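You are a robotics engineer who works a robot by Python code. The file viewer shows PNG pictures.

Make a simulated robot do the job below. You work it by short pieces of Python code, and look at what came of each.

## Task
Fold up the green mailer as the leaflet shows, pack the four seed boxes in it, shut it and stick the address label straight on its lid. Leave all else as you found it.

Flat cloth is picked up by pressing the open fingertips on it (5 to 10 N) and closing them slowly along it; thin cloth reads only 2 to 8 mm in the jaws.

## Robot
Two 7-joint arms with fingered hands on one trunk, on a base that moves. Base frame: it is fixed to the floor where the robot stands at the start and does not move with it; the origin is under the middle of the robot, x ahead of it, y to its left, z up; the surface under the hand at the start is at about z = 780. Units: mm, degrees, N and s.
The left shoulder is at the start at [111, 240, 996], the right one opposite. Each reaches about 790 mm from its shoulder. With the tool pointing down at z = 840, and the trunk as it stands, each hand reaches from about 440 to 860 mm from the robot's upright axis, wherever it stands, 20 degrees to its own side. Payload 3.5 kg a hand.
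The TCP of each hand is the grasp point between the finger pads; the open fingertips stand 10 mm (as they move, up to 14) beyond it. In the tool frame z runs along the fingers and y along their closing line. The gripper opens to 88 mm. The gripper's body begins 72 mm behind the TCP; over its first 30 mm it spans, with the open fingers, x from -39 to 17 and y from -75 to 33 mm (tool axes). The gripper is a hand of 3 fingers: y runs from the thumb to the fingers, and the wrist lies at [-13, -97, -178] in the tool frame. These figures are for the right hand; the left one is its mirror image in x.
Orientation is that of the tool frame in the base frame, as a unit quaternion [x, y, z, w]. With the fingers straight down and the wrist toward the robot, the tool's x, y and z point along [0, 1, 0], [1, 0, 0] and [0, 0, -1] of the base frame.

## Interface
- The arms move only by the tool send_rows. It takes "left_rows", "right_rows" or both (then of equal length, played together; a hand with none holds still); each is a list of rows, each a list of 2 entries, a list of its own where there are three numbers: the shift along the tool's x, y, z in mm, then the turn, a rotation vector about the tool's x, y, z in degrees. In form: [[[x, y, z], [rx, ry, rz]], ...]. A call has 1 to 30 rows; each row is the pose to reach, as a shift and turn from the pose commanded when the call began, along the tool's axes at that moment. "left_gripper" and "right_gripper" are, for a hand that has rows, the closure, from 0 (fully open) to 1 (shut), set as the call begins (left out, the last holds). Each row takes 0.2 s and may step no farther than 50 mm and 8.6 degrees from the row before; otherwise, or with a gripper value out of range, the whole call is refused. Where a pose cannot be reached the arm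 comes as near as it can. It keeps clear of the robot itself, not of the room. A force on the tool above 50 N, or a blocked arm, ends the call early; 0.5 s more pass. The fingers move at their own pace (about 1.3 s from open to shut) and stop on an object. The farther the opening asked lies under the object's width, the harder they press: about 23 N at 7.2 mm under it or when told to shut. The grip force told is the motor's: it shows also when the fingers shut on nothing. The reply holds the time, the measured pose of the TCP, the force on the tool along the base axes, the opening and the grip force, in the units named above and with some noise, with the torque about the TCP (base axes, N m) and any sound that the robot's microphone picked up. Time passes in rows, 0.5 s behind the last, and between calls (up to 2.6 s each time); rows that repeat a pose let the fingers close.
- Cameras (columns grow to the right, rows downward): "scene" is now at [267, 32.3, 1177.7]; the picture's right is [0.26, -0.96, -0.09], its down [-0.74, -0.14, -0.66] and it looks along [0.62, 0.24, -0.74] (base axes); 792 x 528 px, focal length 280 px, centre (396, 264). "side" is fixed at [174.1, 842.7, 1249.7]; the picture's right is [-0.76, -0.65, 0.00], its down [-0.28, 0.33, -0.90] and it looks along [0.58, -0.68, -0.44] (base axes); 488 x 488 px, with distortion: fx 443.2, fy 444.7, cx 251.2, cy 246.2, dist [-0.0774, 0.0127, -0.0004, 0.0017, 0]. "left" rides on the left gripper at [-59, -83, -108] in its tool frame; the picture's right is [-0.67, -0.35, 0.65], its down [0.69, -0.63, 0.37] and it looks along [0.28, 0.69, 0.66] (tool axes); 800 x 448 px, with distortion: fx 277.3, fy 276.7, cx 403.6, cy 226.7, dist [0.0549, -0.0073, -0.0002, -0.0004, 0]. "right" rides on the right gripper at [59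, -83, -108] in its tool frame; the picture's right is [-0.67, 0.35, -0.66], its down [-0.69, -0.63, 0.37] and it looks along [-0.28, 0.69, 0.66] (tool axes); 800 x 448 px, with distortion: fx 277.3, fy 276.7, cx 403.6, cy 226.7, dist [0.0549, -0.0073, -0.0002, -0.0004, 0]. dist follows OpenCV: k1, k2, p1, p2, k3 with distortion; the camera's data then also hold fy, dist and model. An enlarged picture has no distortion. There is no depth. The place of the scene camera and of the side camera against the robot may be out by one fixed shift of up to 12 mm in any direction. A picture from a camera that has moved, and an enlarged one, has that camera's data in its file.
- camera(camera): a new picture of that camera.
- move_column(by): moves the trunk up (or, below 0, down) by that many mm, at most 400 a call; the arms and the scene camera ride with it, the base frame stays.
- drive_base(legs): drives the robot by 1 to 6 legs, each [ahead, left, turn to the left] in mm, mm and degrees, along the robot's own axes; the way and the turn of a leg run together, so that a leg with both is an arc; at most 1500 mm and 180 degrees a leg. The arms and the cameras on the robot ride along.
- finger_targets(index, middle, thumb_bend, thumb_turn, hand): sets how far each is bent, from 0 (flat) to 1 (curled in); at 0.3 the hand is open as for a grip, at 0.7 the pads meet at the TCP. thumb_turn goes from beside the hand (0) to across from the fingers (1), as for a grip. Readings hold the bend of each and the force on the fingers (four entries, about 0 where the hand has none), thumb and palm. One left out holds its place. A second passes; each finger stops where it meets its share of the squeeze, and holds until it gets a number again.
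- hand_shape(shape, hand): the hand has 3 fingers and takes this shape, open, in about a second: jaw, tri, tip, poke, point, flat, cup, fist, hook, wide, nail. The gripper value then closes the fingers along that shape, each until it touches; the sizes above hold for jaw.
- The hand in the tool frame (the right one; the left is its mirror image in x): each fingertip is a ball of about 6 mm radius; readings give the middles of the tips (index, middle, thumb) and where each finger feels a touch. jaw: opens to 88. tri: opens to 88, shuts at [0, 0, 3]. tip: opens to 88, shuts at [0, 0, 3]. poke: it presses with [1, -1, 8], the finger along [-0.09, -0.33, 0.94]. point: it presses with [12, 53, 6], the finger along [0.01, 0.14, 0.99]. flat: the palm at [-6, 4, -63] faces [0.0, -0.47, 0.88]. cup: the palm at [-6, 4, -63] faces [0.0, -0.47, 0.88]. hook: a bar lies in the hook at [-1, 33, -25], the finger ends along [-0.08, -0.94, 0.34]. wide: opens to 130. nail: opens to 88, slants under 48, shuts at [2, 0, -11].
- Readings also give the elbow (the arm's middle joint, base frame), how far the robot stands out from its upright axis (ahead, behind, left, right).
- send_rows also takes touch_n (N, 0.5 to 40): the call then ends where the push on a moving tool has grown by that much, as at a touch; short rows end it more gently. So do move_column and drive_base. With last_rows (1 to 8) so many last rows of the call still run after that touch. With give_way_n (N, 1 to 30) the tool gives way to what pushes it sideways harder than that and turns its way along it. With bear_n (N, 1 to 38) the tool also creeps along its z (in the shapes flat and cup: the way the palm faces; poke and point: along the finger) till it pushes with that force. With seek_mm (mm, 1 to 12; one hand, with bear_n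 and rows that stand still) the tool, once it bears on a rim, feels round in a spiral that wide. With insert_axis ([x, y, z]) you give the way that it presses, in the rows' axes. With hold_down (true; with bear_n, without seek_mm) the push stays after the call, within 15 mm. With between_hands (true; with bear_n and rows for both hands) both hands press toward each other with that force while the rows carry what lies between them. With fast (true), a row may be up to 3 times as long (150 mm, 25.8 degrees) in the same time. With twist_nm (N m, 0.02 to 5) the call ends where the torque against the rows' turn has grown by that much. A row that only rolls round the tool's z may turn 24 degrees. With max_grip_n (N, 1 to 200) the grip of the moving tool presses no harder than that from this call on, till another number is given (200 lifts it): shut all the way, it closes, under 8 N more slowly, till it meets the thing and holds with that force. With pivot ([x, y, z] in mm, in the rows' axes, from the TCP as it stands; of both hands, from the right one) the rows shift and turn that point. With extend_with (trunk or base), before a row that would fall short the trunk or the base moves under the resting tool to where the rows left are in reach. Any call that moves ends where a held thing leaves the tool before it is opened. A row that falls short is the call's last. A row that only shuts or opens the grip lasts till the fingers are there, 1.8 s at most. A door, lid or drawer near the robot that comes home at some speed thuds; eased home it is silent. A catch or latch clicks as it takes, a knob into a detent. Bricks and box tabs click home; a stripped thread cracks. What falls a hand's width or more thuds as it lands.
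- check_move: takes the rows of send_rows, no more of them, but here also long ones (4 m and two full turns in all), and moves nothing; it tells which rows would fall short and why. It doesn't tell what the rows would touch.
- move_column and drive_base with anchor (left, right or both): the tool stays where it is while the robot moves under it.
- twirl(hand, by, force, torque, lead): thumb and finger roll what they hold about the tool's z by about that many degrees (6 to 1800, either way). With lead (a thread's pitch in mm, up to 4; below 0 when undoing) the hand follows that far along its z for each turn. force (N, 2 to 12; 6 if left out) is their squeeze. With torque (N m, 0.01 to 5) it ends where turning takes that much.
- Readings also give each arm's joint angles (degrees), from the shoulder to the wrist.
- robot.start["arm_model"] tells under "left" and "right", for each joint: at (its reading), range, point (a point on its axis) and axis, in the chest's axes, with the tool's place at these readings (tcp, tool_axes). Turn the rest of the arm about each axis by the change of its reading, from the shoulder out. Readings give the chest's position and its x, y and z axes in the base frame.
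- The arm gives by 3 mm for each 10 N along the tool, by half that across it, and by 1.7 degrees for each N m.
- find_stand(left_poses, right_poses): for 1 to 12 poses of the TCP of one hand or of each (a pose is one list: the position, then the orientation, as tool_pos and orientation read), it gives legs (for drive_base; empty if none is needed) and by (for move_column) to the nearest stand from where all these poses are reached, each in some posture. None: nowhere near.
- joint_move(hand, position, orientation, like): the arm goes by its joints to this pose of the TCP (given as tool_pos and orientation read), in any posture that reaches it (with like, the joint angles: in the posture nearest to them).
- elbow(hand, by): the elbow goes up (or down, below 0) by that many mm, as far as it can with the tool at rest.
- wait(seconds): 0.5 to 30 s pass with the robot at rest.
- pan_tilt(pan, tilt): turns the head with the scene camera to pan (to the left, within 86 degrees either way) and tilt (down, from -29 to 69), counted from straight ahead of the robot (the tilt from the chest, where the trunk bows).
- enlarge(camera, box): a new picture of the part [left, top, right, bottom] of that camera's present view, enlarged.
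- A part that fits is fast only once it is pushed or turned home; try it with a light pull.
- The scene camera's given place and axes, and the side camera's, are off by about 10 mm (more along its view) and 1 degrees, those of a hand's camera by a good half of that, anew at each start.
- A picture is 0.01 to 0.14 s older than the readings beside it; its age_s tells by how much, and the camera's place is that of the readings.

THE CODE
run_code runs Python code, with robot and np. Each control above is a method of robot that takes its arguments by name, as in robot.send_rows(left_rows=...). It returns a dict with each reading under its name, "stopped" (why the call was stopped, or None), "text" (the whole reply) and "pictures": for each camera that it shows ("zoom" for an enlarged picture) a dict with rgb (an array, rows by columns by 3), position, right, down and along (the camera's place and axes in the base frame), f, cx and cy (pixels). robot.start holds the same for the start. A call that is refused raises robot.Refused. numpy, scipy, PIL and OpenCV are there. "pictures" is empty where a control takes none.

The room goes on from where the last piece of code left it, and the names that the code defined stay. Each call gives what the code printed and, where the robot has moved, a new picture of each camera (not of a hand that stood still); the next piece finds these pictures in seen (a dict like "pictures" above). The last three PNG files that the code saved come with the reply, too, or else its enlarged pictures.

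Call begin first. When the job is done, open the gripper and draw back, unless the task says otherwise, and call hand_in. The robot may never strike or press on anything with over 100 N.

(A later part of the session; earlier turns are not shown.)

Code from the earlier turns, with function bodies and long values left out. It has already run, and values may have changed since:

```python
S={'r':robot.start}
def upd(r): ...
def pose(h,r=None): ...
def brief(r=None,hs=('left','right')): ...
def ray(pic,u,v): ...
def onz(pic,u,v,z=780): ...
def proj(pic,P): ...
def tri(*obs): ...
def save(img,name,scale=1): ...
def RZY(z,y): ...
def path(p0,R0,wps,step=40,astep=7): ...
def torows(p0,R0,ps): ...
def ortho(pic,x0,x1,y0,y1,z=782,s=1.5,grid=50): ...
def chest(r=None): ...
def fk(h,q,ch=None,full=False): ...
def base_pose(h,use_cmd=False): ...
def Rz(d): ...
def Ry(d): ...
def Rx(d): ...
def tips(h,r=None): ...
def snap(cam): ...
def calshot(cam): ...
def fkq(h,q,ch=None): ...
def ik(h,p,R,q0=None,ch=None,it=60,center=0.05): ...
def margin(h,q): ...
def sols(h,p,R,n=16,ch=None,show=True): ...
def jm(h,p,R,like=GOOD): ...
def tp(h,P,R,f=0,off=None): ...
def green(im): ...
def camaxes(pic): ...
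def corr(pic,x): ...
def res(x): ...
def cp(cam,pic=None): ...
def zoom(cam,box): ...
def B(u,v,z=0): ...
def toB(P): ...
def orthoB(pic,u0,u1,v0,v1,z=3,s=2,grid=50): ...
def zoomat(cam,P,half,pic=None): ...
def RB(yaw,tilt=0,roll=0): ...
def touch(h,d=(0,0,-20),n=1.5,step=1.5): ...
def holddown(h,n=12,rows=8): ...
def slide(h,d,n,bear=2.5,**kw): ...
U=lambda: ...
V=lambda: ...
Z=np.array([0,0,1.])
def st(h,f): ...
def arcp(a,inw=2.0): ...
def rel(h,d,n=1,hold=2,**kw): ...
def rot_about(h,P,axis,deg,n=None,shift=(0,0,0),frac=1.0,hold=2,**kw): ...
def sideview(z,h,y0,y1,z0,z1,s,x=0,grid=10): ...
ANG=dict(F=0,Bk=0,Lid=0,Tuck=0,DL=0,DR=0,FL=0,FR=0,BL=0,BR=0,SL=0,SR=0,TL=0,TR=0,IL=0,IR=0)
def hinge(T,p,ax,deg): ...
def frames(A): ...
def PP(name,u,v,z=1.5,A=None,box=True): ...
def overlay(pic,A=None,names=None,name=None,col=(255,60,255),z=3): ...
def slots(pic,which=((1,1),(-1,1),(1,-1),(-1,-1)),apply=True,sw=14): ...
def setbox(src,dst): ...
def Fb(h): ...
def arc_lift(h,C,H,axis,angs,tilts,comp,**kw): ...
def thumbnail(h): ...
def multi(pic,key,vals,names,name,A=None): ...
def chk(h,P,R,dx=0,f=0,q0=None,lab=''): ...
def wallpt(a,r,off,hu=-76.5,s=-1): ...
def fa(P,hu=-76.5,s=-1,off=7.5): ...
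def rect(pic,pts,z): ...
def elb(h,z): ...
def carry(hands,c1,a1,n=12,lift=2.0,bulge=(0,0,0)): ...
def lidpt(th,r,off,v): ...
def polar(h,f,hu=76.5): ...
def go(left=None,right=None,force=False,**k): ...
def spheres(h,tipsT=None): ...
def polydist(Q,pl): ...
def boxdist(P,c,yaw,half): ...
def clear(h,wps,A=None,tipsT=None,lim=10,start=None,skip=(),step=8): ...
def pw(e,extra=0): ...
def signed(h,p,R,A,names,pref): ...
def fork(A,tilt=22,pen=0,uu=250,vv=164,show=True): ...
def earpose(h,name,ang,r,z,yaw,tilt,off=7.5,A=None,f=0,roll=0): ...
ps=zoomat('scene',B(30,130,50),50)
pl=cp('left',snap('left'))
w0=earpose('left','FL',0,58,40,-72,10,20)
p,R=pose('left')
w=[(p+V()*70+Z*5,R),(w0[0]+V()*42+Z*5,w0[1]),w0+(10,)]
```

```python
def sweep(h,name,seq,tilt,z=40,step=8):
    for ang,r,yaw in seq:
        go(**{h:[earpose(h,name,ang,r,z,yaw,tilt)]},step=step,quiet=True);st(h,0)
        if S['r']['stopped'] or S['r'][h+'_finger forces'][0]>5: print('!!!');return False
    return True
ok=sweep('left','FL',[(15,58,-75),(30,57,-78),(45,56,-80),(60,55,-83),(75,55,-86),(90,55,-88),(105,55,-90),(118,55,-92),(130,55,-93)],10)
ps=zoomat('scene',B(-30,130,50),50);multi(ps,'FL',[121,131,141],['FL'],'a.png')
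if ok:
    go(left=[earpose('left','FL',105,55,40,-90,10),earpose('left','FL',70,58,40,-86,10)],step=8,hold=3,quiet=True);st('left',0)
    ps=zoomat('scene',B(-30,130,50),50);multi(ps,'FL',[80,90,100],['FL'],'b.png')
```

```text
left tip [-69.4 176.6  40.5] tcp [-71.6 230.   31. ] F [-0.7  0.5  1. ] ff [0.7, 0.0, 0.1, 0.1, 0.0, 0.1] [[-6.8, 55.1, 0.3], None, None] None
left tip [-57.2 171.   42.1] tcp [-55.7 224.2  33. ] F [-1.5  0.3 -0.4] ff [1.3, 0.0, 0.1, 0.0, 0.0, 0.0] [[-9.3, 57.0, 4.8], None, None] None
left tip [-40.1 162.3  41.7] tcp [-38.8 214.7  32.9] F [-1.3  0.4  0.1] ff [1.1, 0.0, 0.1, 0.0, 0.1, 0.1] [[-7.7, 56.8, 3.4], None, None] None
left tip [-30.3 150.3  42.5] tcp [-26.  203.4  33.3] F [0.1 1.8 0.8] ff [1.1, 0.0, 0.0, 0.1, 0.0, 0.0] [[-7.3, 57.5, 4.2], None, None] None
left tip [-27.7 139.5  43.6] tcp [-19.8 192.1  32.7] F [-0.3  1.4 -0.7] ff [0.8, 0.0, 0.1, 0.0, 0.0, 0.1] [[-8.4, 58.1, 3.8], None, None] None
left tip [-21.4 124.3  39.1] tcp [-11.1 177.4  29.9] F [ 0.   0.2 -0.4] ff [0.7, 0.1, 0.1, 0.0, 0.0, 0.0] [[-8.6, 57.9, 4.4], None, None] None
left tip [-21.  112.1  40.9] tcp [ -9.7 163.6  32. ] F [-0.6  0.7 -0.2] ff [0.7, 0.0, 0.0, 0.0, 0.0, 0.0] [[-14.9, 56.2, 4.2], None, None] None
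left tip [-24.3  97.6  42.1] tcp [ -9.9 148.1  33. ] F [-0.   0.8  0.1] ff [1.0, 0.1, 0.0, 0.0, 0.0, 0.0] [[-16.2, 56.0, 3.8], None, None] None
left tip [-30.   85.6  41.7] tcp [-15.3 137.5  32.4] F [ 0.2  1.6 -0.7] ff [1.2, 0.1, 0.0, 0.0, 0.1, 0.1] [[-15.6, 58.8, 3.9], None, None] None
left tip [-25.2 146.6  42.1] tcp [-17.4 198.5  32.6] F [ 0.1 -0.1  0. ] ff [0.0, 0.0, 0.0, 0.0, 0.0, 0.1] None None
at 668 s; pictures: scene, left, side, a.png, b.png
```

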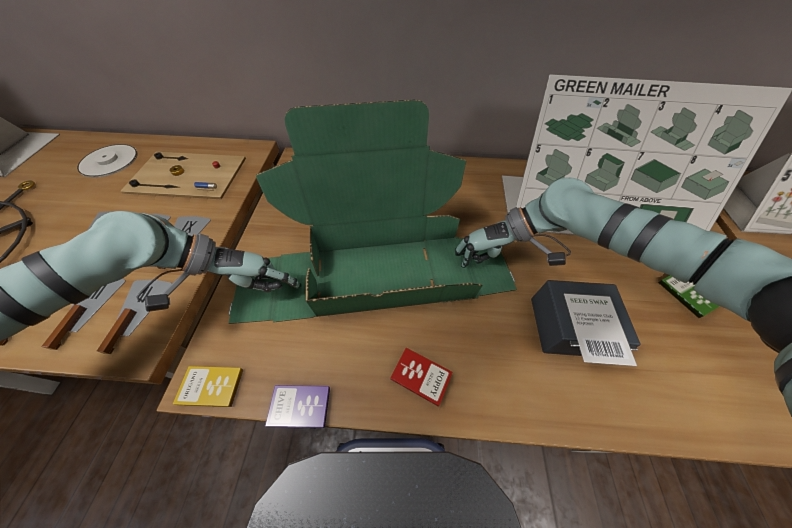

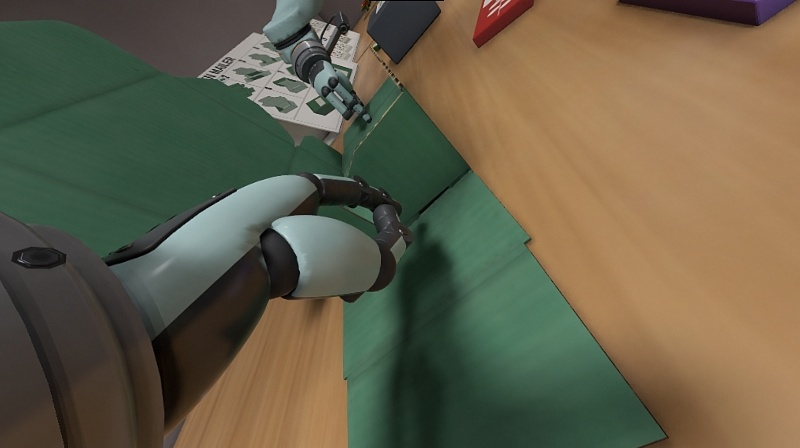

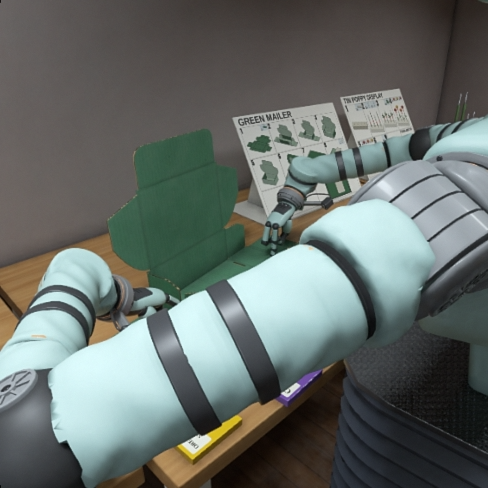

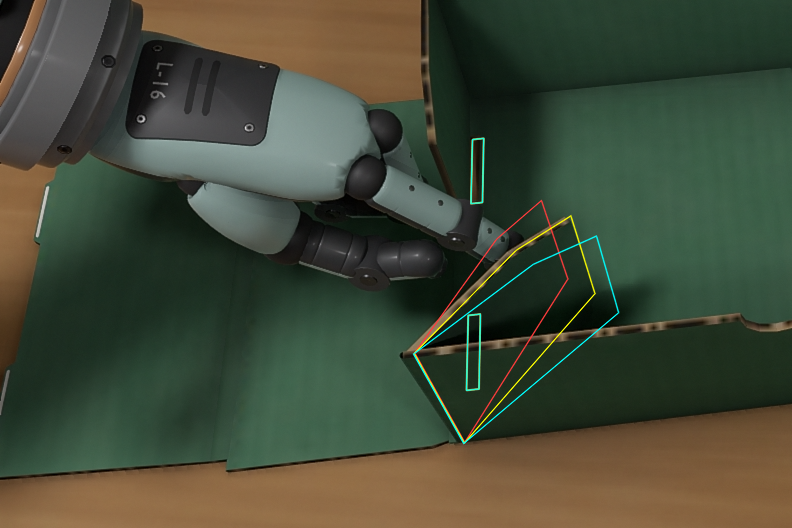

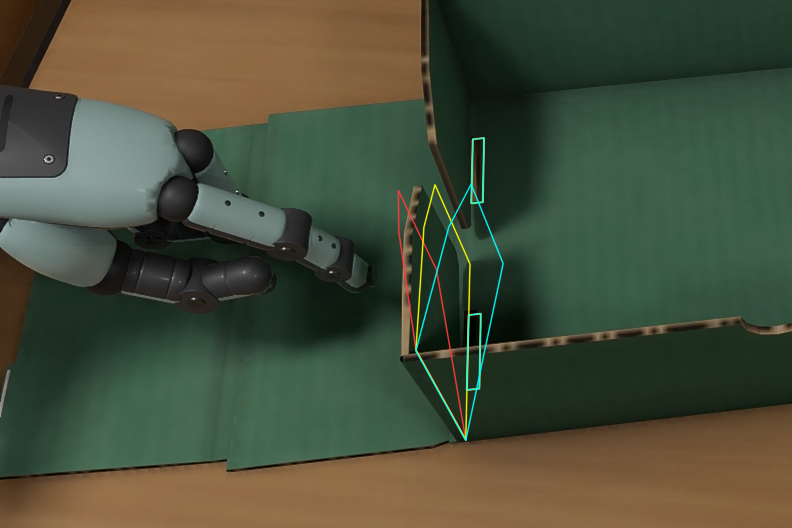

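```python
ANG.update(FL=89)
p,R=pose('left')
go(left=[(p+V()*30+Z*70,RB(-78,15))],step=20,quiet=True)
upd(robot.hand_shape(shape='poke',hand='left'));print(S['r']['left_fingertips'])
RL=RB(-75,17);HL=tp('left',B(0,172,9),RL)
w=[(HL[0]+Z*50,RL),(HL[0]+Z*10,RL,12)]
clear('left',w+[HL],skip=('SL','TL','IL','floor'),lim=15)
go(left=w,step=20,touch_n=4)
touch('left',(0,0,-20),2);st('left',0)
holddown('left',18);st('left',0);st('right',0)
rel('right',[0,0,30],3);st('right',0);st('left',0)
```

```text
[[-1.2, 4.1, 4.1], [6.8, -2.7, -36.8], [-9.8, 1.9, -32.4]]
  clear left {'table': (3.0, 'idx3', '16/16')}
t 675.8 stopped: None
  left p [667.3, 484.5, 801.0] z [0.11, -0.27, -0.96] y [0.36, -0.89, 0.29] F [-0.7, -0.2, 0.1] gap 0.0 g 0.1 ff [0.1, 0.0, 0.0, 0.0, 0.0, 0.0]
t 678.0 stopped: stopped in row 8 (left hand): the force on the tool changed by as much as was asked; the commanded pose now lies on the row's line, as far along as the tool got
  left p [669.2, 486.4, 791.3] z [0.11, -0.27, -0.96] y [0.36, -0.89, 0.29] F [-0.3, 0.3, -0.3] gap 0.0 g 0.0 ff [0.2, 0.0, 0.0, 0.1, 0.0, 0.0]
    left off target [ 1.9  1.9 10.3] 0.0 deg; joints [34.1, 67.2, -39.2, 104.9, 117.5, -43.7, -40.5]
left tip [  0.4 175.5   9.9] tcp [  1.6 177.7  12.3] F [-0.3  0.3 -0.3] ff [0.2, 0.0, 0.0, 0.1, 0.0, 0.0] None stopped in row 8 (left hand): the force on the tool changed 
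t 680.1 stopped: None
  left p [668.1, 486.2, 790.7] z [0.11, -0.28, -0.95] y [0.36, -0.89, 0.3] F [-2.5, 0.6, 18.3] gap 0.0 g 0.1 ff [18.0, 0.0, 0.1, 0.0, 0.1, 0.0]
left tip [ -1.  176.4   8.4] tcp [  0.5 177.6  11.7] F [-2.4  0.9 18.3] ff [18.0, 0.0, 0.1, 0.0, 0.1, 0.0] [[-4.6, 3.3, 8.8], None, None] None
right tip [  -0.3 -189.3   10. ] tcp [   0.2 -192.8   11.8] F [ 1.1 -0.9 23.1] ff [22.2, 0.1, 0.0, 0.0, 0.0, 0.0] [[4.2, 7.8, 8.4], None, None] None
right tip [  -1.5 -190.8   29. ] tcp [   0.3 -191.1   30.7] F [ 0.2 -0.6  0.3] ff [0.0, 0.0, 0.0, 0.0, 0.0, 0.0] None None
left tip [ -0.7 176.    8.6] tcp [  0.7 177.2  11.9] F [-3.6  0.4 18.8] ff [18.1, 0.0, 0.0, 0.1, 0.0, 0.1] [[-4.0, 3.6, 8.7], None, None] None
at 682 s; pictures: scene, right, left, side
```

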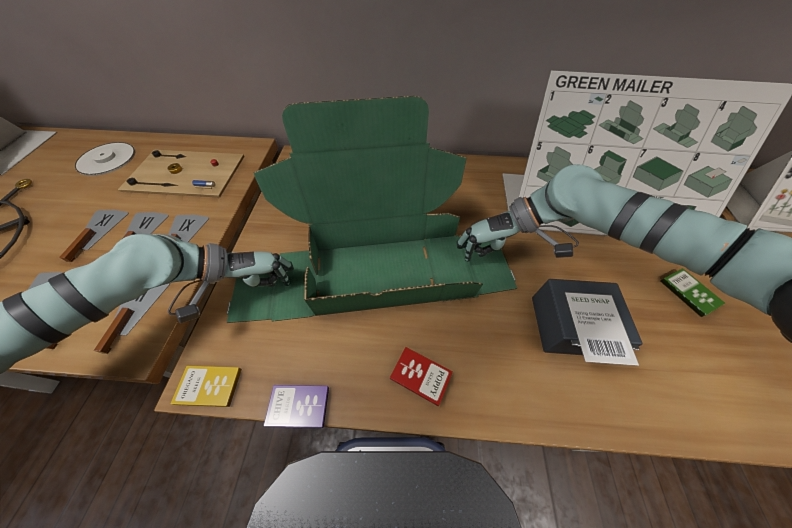

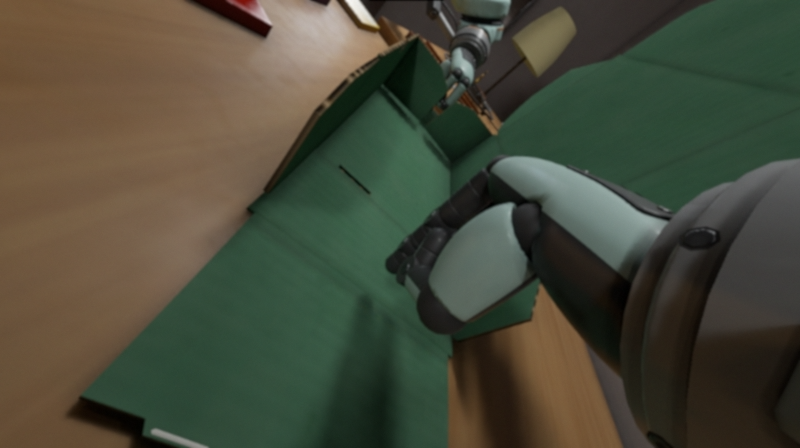

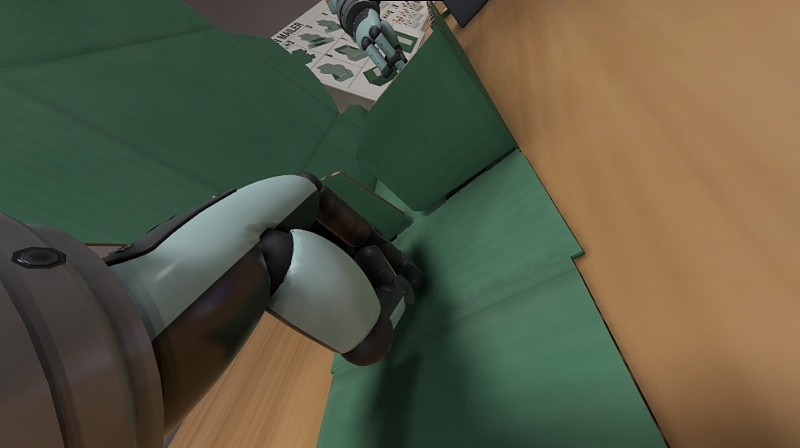

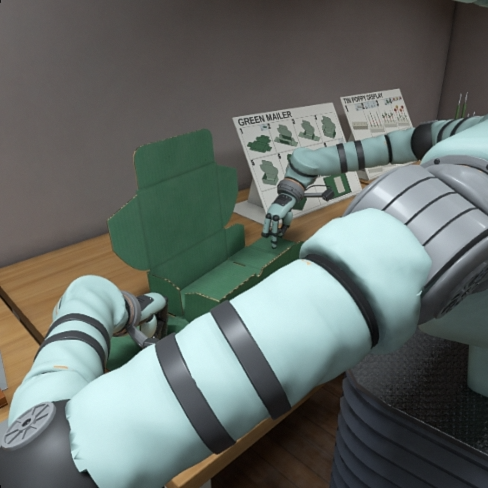

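```python
p,R=pose('right')
go(right=[(B(0,-245,110),RB(78,10))],step=20,quiet=True)
upd(robot.hand_shape(shape='point',hand='right'));print(S['r']['right_fingertips'],S['r']['right_elbow'])
for yaw,tilt,roll in [(85,10,0),(75,10,0),(75,0,0),(65,0,0),(80,0,0),(65,-10,0),(80,-10,0)]:
    w=earpose('right','BR',0,63,42,yaw,tilt,16,roll=roll);print(yaw,tilt,roll,toB(w[0]),end='');clear('right',[w],start=w,lim=25)
    chk('right',w[0]+w[1].apply(S['r']['right_fingertips'][0]),w[1])
for yaw,tilt in [(72,10),(60,10),(45,5),(72,0)]:
    w=earpose('right','FR',0,58,42,yaw,tilt,18);print(yaw,tilt,toB(w[0]),end='');clear('right',[w],start=w,lim=35)
    chk('right',w[0]+w[1].apply(S['r']['right_fingertips'][0]),w[1])
```

```text
[[12.3, 56.9, -1.8], [-8.2, -5.4, -42.8], [15.7, 27.1, -21.8]] [464.2, -186.8, 1093.9]
85 10 0 [ 104.2 -237.1   29.9]  clear right {'BR': (5.4, 'idx2', '1/1'), 'leaf': (-29.4, 'wrist', '1/1')}
 [  73.   25.   -7.   22.  109. -111.  -60.] err 0 mg 20 elb [ 557.   -9. 1013.] wr [839. -38. 967.] cam [766. -15. 901.]
75 10 0 [  94.3 -237.5   29.9]  clear right {'BR': (3.9, 'idx2', '1/1'), 'leaf': (-3.1, 'wrist', '1/1')}
 [  61.   32.  -16.   49.  114. -100.  -45.] err 0 mg 47 elb [520. -55. 964.] wr [807. -41. 967.] cam [739.  -6. 901.]
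75 0 0 [  94.  -238.6   39.8]  clear right {'BR': (4.6, 'idx2', '1/1'), 'leaf': (4.6, 'wrist', '1/1')}
 [ 64.  35. -26.  53. 113. -99. -38.] err 0 mg 51 elb [528. -62. 983.] wr [811. -13. 997.] cam [742.  10. 927.]
65 0 0 [  83.9 -237.3   39.8]  clear right {'BR': (3.8, 'idx2', '1/1')}
 [ 60.  40. -31.  65. 110. -88. -27.] err 0 mg 54 elb [509. -92. 977.] wr [784. -11. 997.] cam [720.  24. 927.]
80 0 0 [  99.  -238.7   39.8]  clear right {'BR': (5.1, 'idx2', '1/1'), 'leaf': (-6.4, 'wrist', '1/1')}
 [  67.   32.  -24.   45.  113. -104.  -44.] err 0 mg 43 elb [539. -44. 992.] wr [824. -12. 997.] cam [753.   5. 927.]
65 -10 0 [  84.1 -236.8   49.7]  clear right {'DR': (22.6, 'idx1', '1/1'), 'BR': (5.2, 'idx2', '1/1')}
 [ 66.  41. -38.  65. 108. -93. -19.] err 0 mg 56 elb [ 526.  -83. 1001.] wr [ 794.   20. 1021.] cam [726.  43. 949.]
80 -10 0 [  99.1 -238.1   49.7]  clear right {'DR': (24.2, 'idx1', '1/1'), 'BR': (5.5, 'idx2', '1/1'), 'leaf': (11.4, 'wrist', '1/1')}
 [  71.   34.  -33.   49.  111. -104.  -37.] err 0 mg 47 elb [ 546.  -43. 1009.] wr [ 826.   21. 1021.] cam [754.  26. 949.]
72 10 [-100.  -232.3   31.8]  clear right {'FR': (10.5, 'idx3', '1/1'), 'disp': (25.5, 'th1', '1/1')}
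 [ 29.  66. -28. 111. 119. -66. -34.] err 0 mg 33 elb [ 366. -215.  982.] wr [607. -59. 969.] cam [541. -20. 903.]
60 10 [-111.7 -229.9   31.8]  clear right {'FR': (10.5, 'idx3', '1/1'), 'disp': (29.4, 'th1', '1/1')}
 [ 28.  74. -34. 120. 106. -47. -23.] err 0 mg 24 elb [ 350. -234. 1017.] wr [569. -53. 969.] cam [513.  -1. 903.]
45 5 [-125.8 -224.2   36.7]  clear right {'FR': (10.5, 'idx3', '1/1')}
 [ 27.  77. -35. 130.  78. -49.  16.] err 0 mg 14 elb [ 346. -238. 1026.] wr [533. -24. 985.] cam [489.  36. 916.]
72 0 [-100.4 -233.4   41.7]  clear right {'FR': (10.5, 'idx2', '1/1')}
 [ 39.  70. -37. 114. 113. -69. -21.] err 0 mg 30 elb [ 393. -216. 1013.] wr [612. -31. 999.] cam [544.  -4. 929.]
at 685 s; pictures: scene, right, side
```

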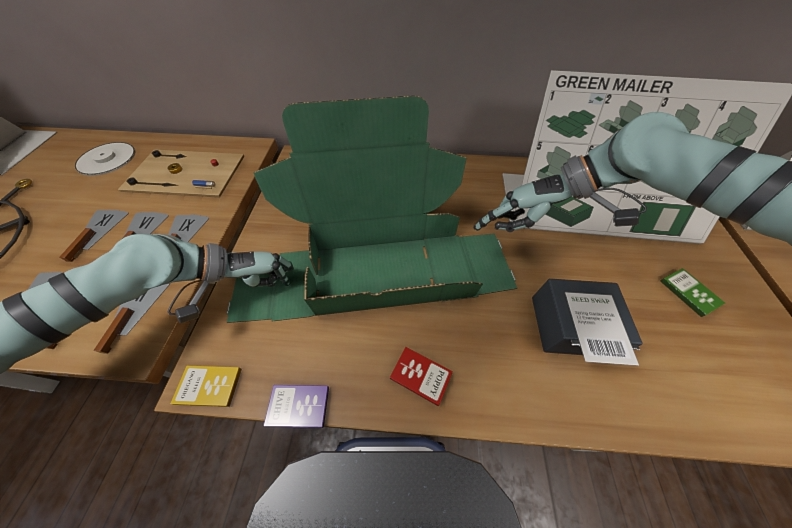

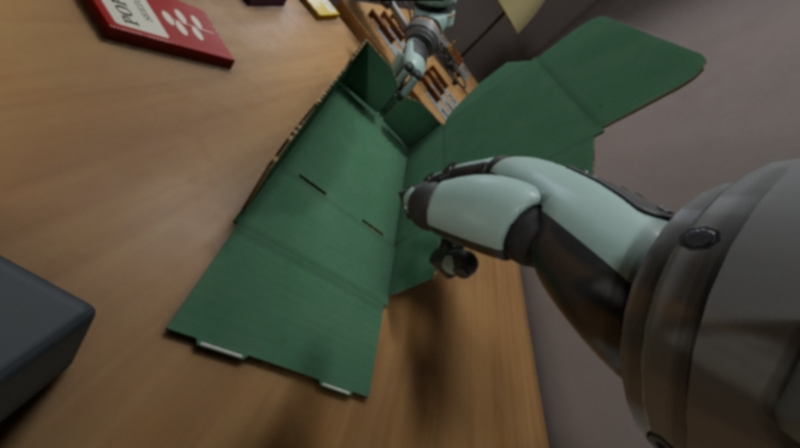

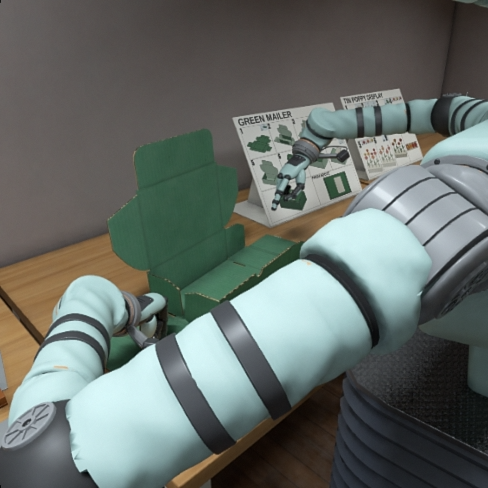

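```python
w0=earpose('right','BR',0,63,42,62,-3,20)
w=[(w0[0]-V()*22-U()*25+Z*45,w0[1]),(w0[0]-V()*20+Z*10,w0[1],12),w0+(8,)]
clear('right',w,lim=25)
for ang,r,yaw in [(0,63,62),(20,61,66),(45,58,70),(90,55,72),(131,55,68)]:
    ww=earpose('right','BR',ang,r,42,yaw,2);print(ang,end='');clear('right',[ww],A={'BR':ang},start=ww,lim=15)
go(right=w[:1],step=20,quiet=True);print(S['r']['right_elbow'])
go(right=w[1:],step=25,touch_n=4);print(S['r']['right_elbow'])
```

```text
clear right {'BR': (6.5, 'th3', '18/18')}
0  clear right {'BR': (-4.8, 'idx2', '1/1')}
20  clear right {'BR': (-2.7, 'idx2', '1/1')}
45  clear right {'BR': (-0.3, 'idx2', '1/1')}
90  clear right {'BR': (-0.0, 'idx3', '1/1')}
131  clear right {'BR': (-0.0, 'idx3', '1/1')}
[507.7, -151.6, 1099.6]
t 689.6 stopped: None
  right p [802.4, 83.9, 819.5] z [-0.02, -0.05, -1.0] y [0.35, 0.93, -0.06] F [0.9, -0.5, 0.6] gap 0.0 g 0.1 ff [0.0, 0.0, 0.0, 0.0, 0.0, 0.1]
[529.5, -117.9, 1074.7]
at 690 s; pictures: scene, right, side
```

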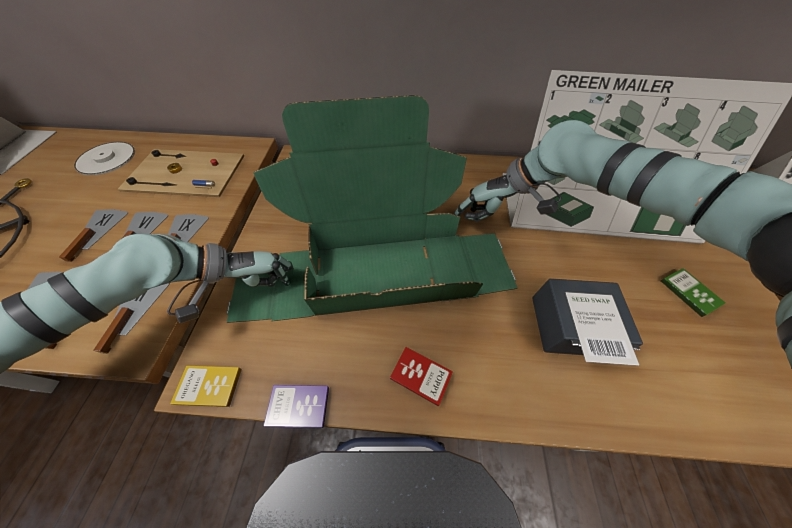

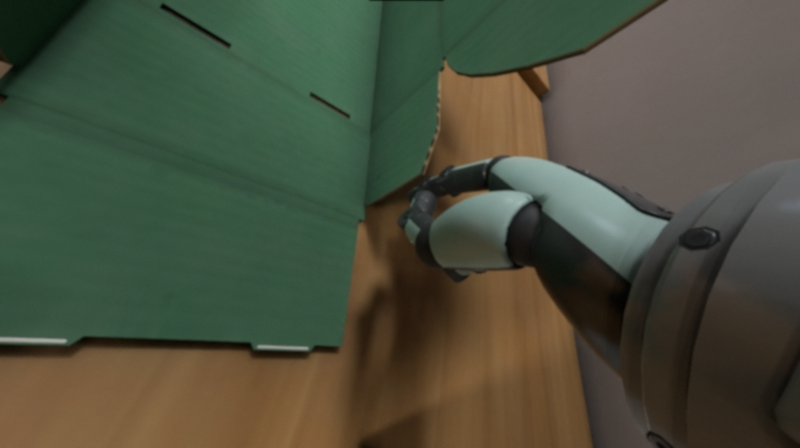

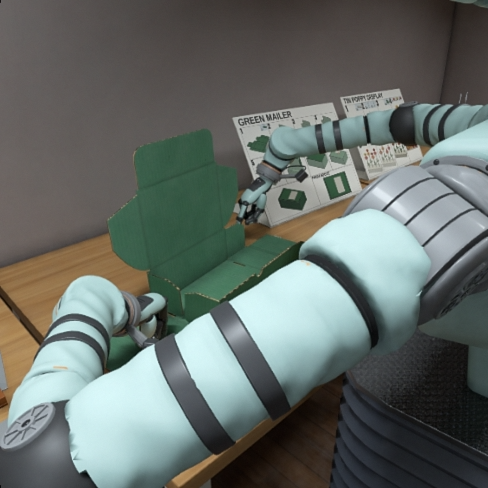

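```python
ok=sweep('right','BR',[(0,61,63),(15,59,66),(30,57,70),(45,56,72)],0,z=42)
ok=ok and sweep('right','BR',[(60,55,73),(75,55,73),(90,55,72),(105,55,70),(118,55,69),(130,55,68)],8,z=40)
ps=zoomat('scene',B(30,-130,50),45);multi(ps,'BR',[121,131,141],['BR'],'a.png')
if ok:
    go(right=[earpose('right','BR',105,55,40,70,8),earpose('right','BR',70,58,40,73,8)],step=8,hold=3,quiet=True);st('right',0)
    ps=zoomat('scene',B(30,-130,50),45);multi(ps,'BR',[80,90,100],['BR'],'b.png')
st('left',0);print(S['r']['right_elbow'])
```

```text
right tip [  88.5 -177.9   42.6] tcp [  75.1 -230.9   42.3] F [ 0.5  0.2 -0.7] ff [0.2, 0.0, 0.0, 0.1, 0.0, 0.1] None None
right tip [  77.6 -178.5   43.1] tcp [  65.5 -231.9   43.4] F [ 0.8 -0.8 -0.1] ff [0.5, 0.0, 0.1, 0.0, 0.0, 0.0] [[17.0, 46.7, -18.4], None, None] None
right tip [  57.6 -170.3   46.3] tcp [  49.6 -223.1   46.1] F [ 0.5 -0.5 -0.6] ff [1.2, 0.1, 0.0, 0.0, 0.0, 0.1] [[17.0, 50.9, -15.4], None, None] None
right tip [  45.1 -162.6   46.7] tcp [  40.4 -215.5   46.8] F [ 0.4 -0.5 -1.1] ff [1.2, 0.1, 0.0, 0.0, 0.0, 0.0] [[16.0, 57.8, -1.2], None, None] None
right tip [  37.9 -151.3   45.6] tcp [  33.2 -204.4   38.3] F [ 0.9 -1.3 -0.3] ff [1.1, 0.1, 0.0, 0.0, 0.0, 0.0] [[15.4, 57.5, 4.6], None, None] None
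right tip [  28.3 -139.2   47.6] tcp [  24.2 -192.5   40.1] F [ 0.3 -0.   0.7] ff [0.8, 0.0, 0.1, 0.0, 0.0, 0.2] [[15.9, 57.4, 3.9], None, None] None
right tip [  26.  -124.5   46.7] tcp [  21.  -177.7   39.2] F [ 0.  -0.5  0.3] ff [0.9, 0.1, 0.0, 0.1, 0.1, 0.0] [[16.3, 56.8, 3.7], None, None] None
right tip [  27.6 -111.6   47.4] tcp [  20.3 -164.5   39.9] F [ 0.7 -0.3  0.3] ff [0.8, 0.0, 0.0, 0.1, 0.0, 0.0] [[8.5, 59.2, 2.4], None, None] None
right tip [ 27.9 -96.7  46.7] tcp [  20.2 -149.5   39.2] F [-0.2 -1.1 -0.1] ff [1.0, 0.1, 0.1, 0.1, 0.0, 0.0] [[9.2, 58.8, 3.8], None, None] None
right tip [ 33.7 -89.   45.1] tcp [  25.5 -141.5   37.7] F [-0.3 -0.4  0.8] ff [1.1, 0.0, 0.1, 0.0, 0.0, 0.1] [[9.5, 56.3, 3.9], None, None] None
right tip [  31.  -145.    48.1] tcp [  25.9 -198.    41.3] F [-0.3 -0.2 -0.2] ff [0.0, 0.1, 0.0, 0.0, 0.1, 0.1] None None
left tip [  1.3 172.9   5. ] tcp [  1.4 178.2   8.9] F [-0.7  2.3 19.4] ff [18.8, 0.0, 0.1, 0.1, 0.0, 0.0] [[-3.2, 7.7, 8.9], None, None] None
[492.8, -150.8, 1057.0]
at 700 s; pictures: scene, right, side, a.png, b.png
```

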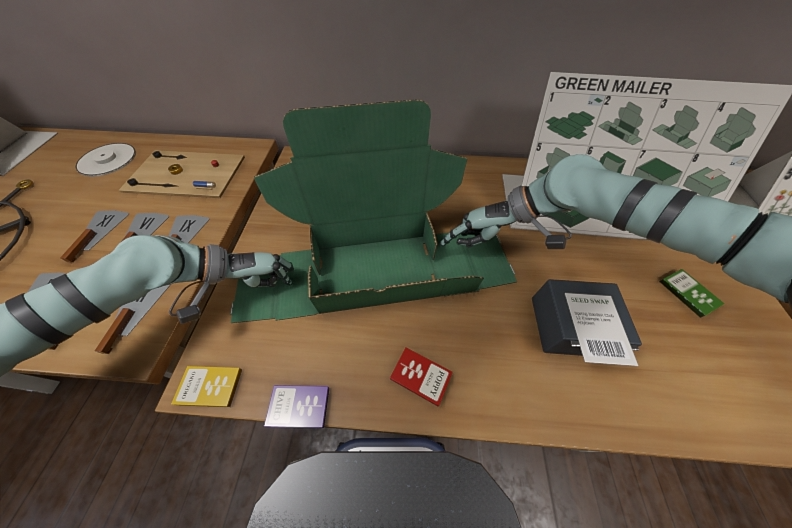

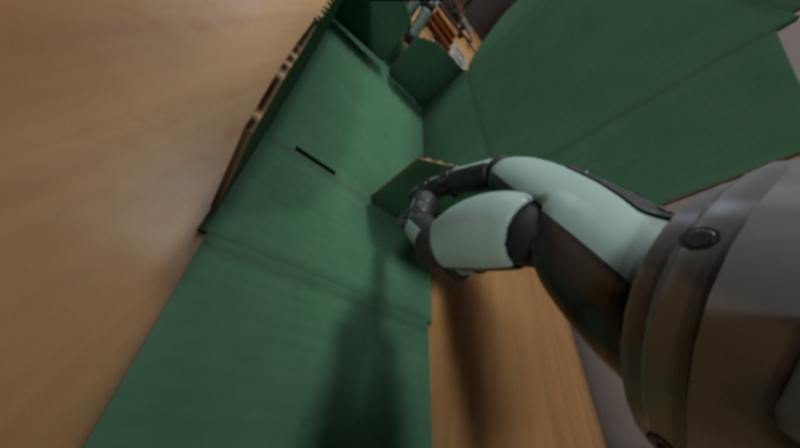

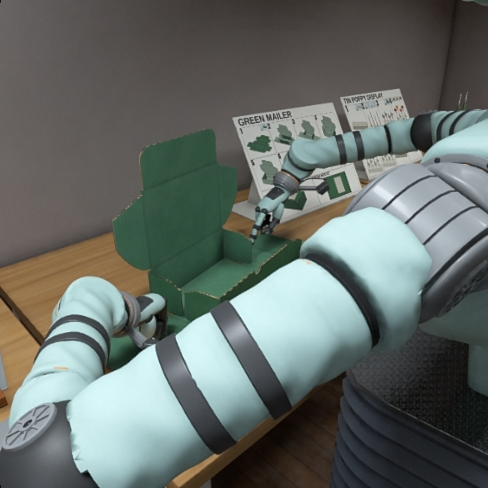

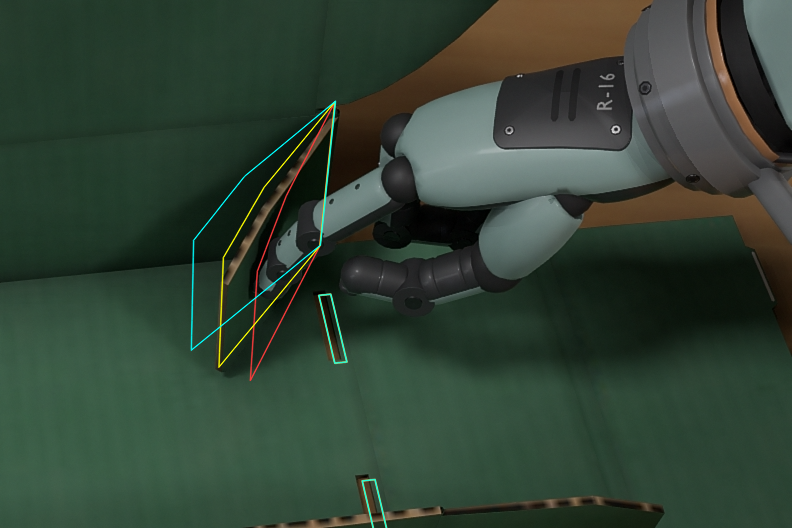

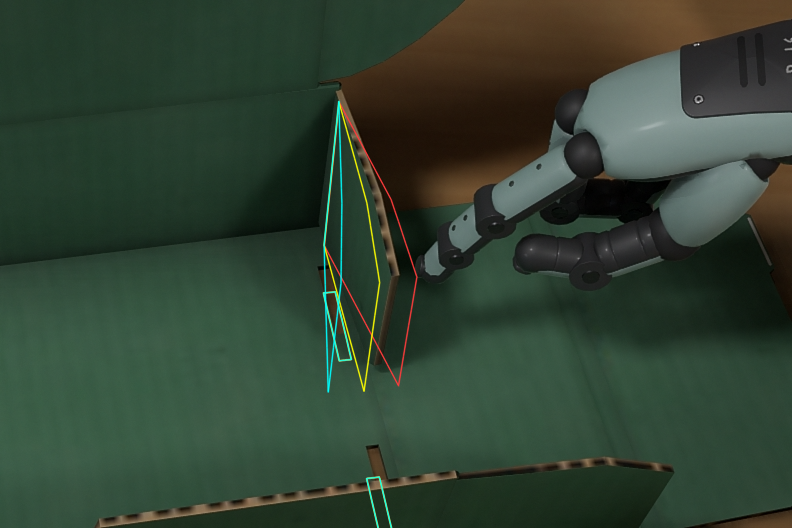

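```python
ANG.update(BR=85)
p=cp('scene',snap('scene'))
im=orthoB(p,-130,130,-310,310,z=3,s=2,grid=50);save(im,'a.png')
ps=zoomat('scene',B(0,0,30),75);slots(ps,which=((1,1),(1,-1)),apply=False,sw=16)
overlay(ps,name='b.png')
print(S['r']['text'])
```

```text
(1, 1) 0.71 [ 6.3 -2.3]; (1, -1) 0.96 [12.  -0.7]; 
time_s: 700.4
left_tool_pos: [668.9, 486.9, 787.9]
left_orientation: [0.97, 0.188, 0.029, 0.149]
left_wrist_force: [-1.0, 2.2, 19.4]
left_mean force: [-1.25, 2.27, 17.69]
left_still pressing with: 18
left_wrist_torque: [-0.17, -0.03, -0.01]
left_finger_gap: 0.0
left_grip_force: 0.1
left_shape: poke
left_bend: [0.66, 0.93, 1.0, 1.0]
left_finger forces: [18.8, 0.0, 0.1, 0.1, 0.0, 0.0]
left_fingertips: [[-1.4, 3.7, 5.3], [6.9, -3.5, -39.0], [-4.7, -1.8, -35.0]]
left_touch: [[-3.2, 7.7, 8.9], -, -]
left_joint angles: [33.3, 66.6, -38.7, 104.2, 118.3, -43.7, -42.0]
left_elbow: [389.4, 778.5, 992.6]
right_tool_pos: [739.1, 116.5, 820.3]
right_orientation: [0.087, 0.994, 0.07, 0.006]
right_wrist_force: [-0.3, -0.2, -0.2]
right_mean force: [-0.27, -0.26, -0.03]
right_wrist_torque: [0.0, 0.0, -0.03]
right_finger_gap: 0.0
right_grip_force: 0.0
right_shape: point
right_bend: [0.28, 1.0, 0.98, 0.87]
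right_finger forces: [0.0, 0.1, 0.0, 0.0, 0.1, 0.1]
right_fingertips: [[10.6, 52.6, 0.6], [-7.7, -5.6, -48.5], [14.8, 24.8, -22.7]]
right_joint angles: [70.1, 60.8, -69.4, 84.9, 136.2, -54.5, -47.3]
right_elbow: [492.8, -150.8, 1057.0]
right joints allow a turn about the tool's z of: [30.0, -210.0]
trunk travel left (down, up): [-187.0, 267.0]
robot x, y, heading: [194.8, 286.0, -0.3]
stands out: [595.0, 233.0, 568.0, 504.0]
chest position: [220.6, 284.3, 1108.7]
chest axes: [[0.9822, -0.0081, -0.1875], [0.0083, 1.0, 0.0002], [0.1875, -0.0018, 0.9823]]
head pan, tilt: [0.1, 45.1]
at 700 s; pictures: a.png, b.png
```

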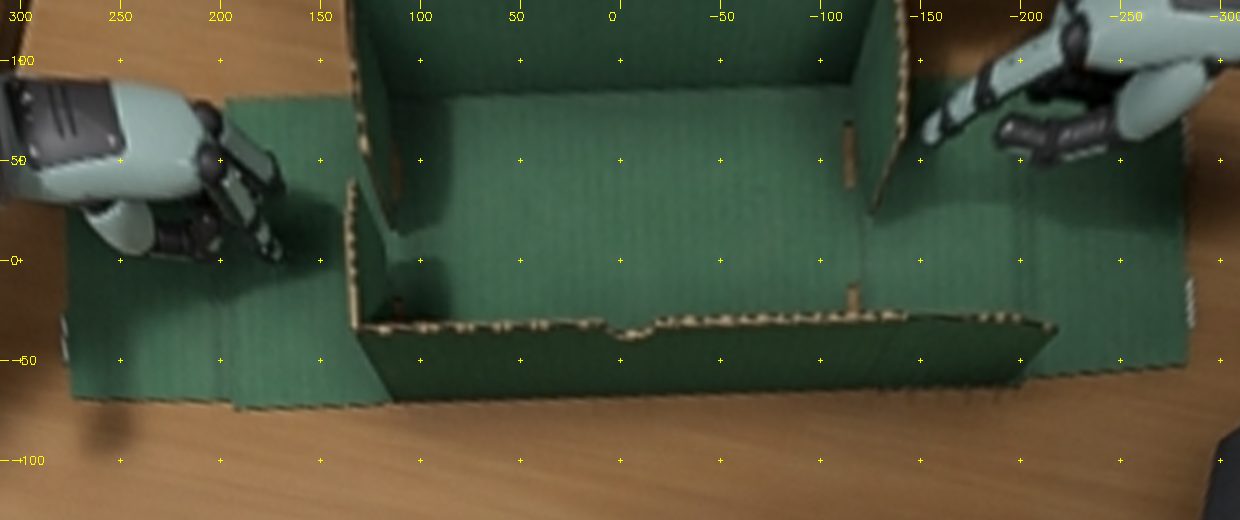

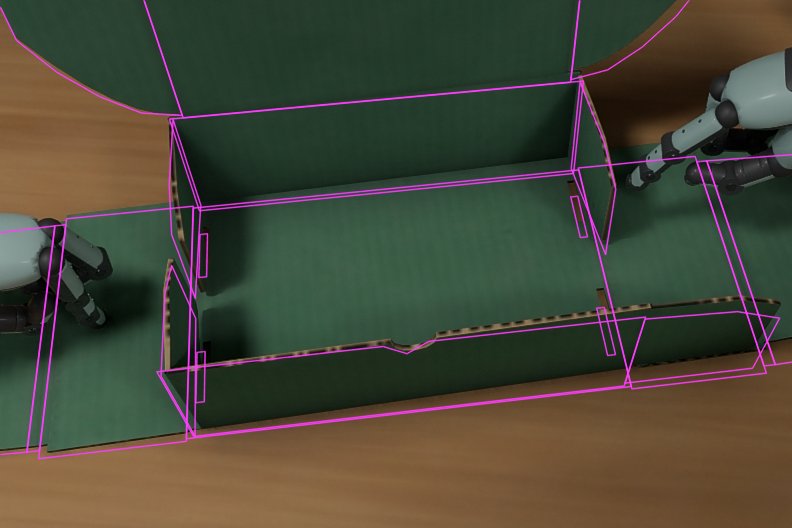

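```python
slots(ps,which=((1,1),(1,-1)),sw=16)
ps=zoomat('scene',B(0,0,30),75);slots(ps,which=((1,1),(1,-1)),sw=8)
overlay(ps,name='a.png')
ps=zoomat('scene',B(0,-130,40),40);multi(ps,'BR',[80,85,90],['BR','FR','F'],'b.png')
pr=cp('right',snap('right'));overlay(pr,name='c.png')
```

```text
(1, 1) 0.71 [ 6.3 -2.3]; (1, -1) 0.96 [12.  -0.7]; 
box [698.7 308.5 779. ] 8.43 moved [ 9.2 -2.5  0. ] 1.43
(1, 1) 0.7 [ 0.  -0.7]; (1, -1) 0.97 [0.3 0.7]; 
box [698.8 308.5 779. ] 8.51 moved [ 0.2 -0.1  0. ] 0.08
at 700 s; pictures: a.png, b.png, c.png
```

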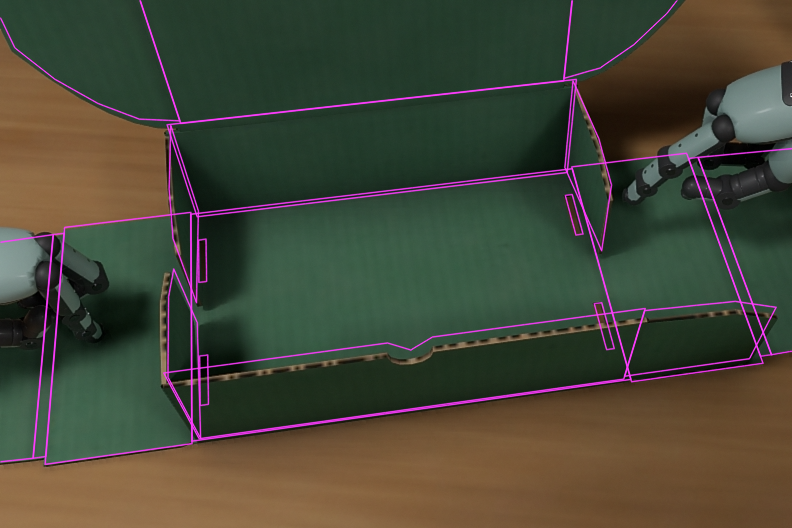

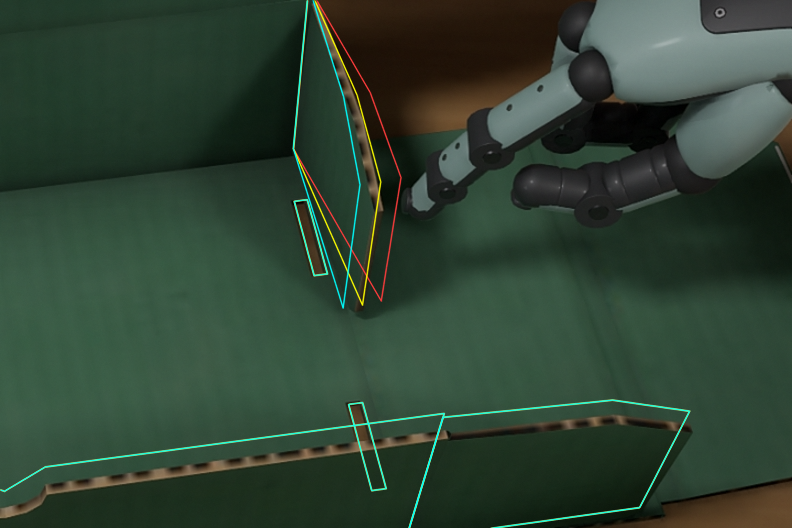

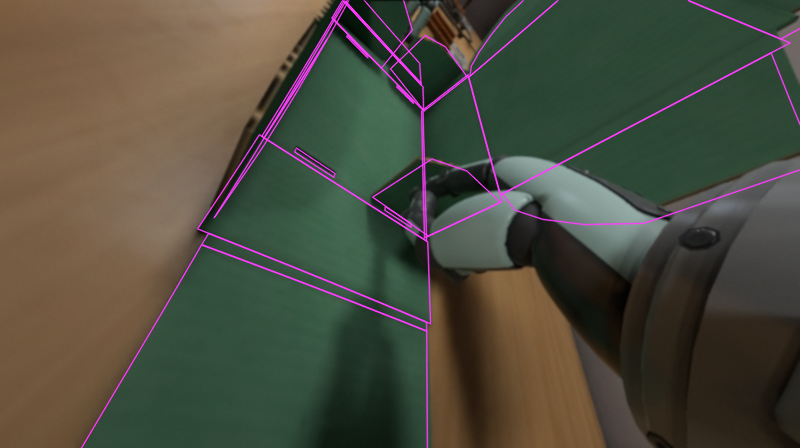

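```python
pl=cp('left',snap('left'));overlay(pl,name='a.png')
pz=zoomat('side',B(-40,-100,20),45);overlay(pz,name='b.png')
pz=zoomat('scene',B(-70,-200,0),30);overlay(pz,name='c.png',z=0)
```

```text
at 700 s; pictures: a.png, b.png, c.png
```

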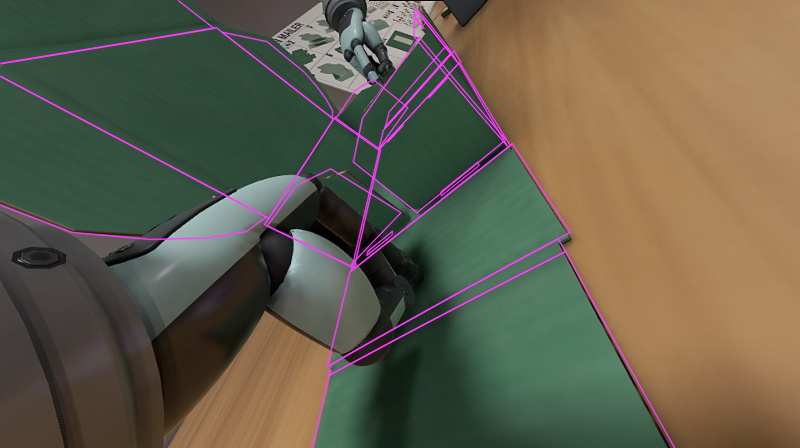

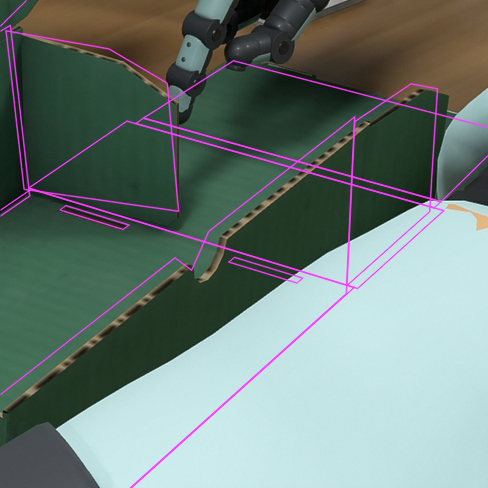

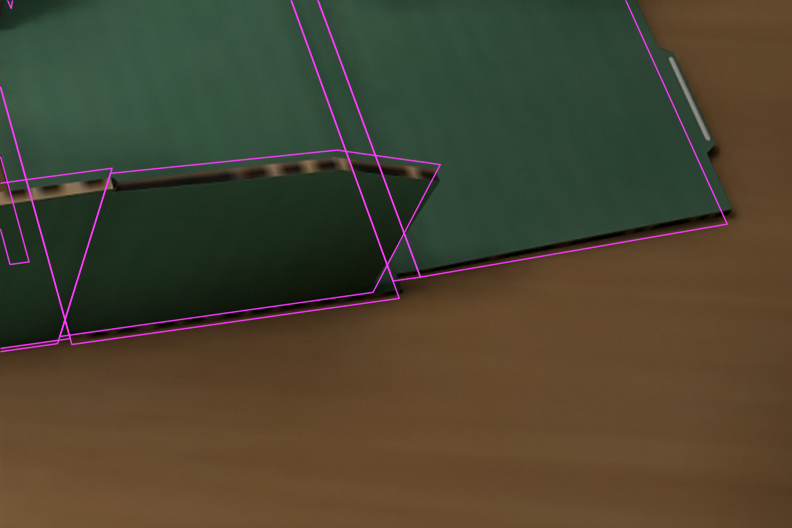

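```python
ANG.update(F=86,Bk=88,BR=86,Lid=2)
w0=earpose('right','FR',0,57,42,72,2,20)
p,R=pose('right')
w=[(p-V()*40+Z*60,R),(w0[0]-V()*10+Z*65,w0[1]),w0+(10,)]
clear('right',w,lim=25)
for ang,r,yaw in [(0,57,72),(20,57,76),(45,56,80),(90,55,86),(131,55,90)]:
    ww=earpose('right','FR',ang,r,42,yaw,4);print(ang,end='');clear('right',[ww],A={'FR':ang},start=ww,lim=20)
go(right=w[:2],step=20,quiet=True);print(S['r']['right_elbow'])
go(right=w[2:],step=25,touch_n=4);print(S['r']['right_elbow'])
```

```text
clear right {'BR': (16.7, 'idx2', '1/34'), 'FR': (9.7, 'idx2', '32/34')}
0  clear right {'FR': (-2.1, 'idx2', '1/1')}
20  clear right {'FR': (-2.2, 'idx2', '1/1')}
45  clear right {'FR': (-2.4, 'idx2', '1/1')}
90  clear right {'FR': (-1.9, 'idx2', '1/1')}
131  clear right {'FR': (-1.0, 'idx2', '1/1'), 'BR': (12.0, 'mid1', '1/1')}
[410.0, -223.0, 1135.0]
t 706.6 stopped: None
  right p [627.1, 67.3, 821.8] z [0.0, 0.03, -1.0] y [0.17, 0.99, 0.03] F [0.4, 0.0, -0.5] gap 0.0 g 0.1 ff [0.0, 0.1, 0.0, 0.0, 0.1, 0.0]
[422.9, -213.6, 1099.1]
at 707 s; pictures: scene, right, side
```

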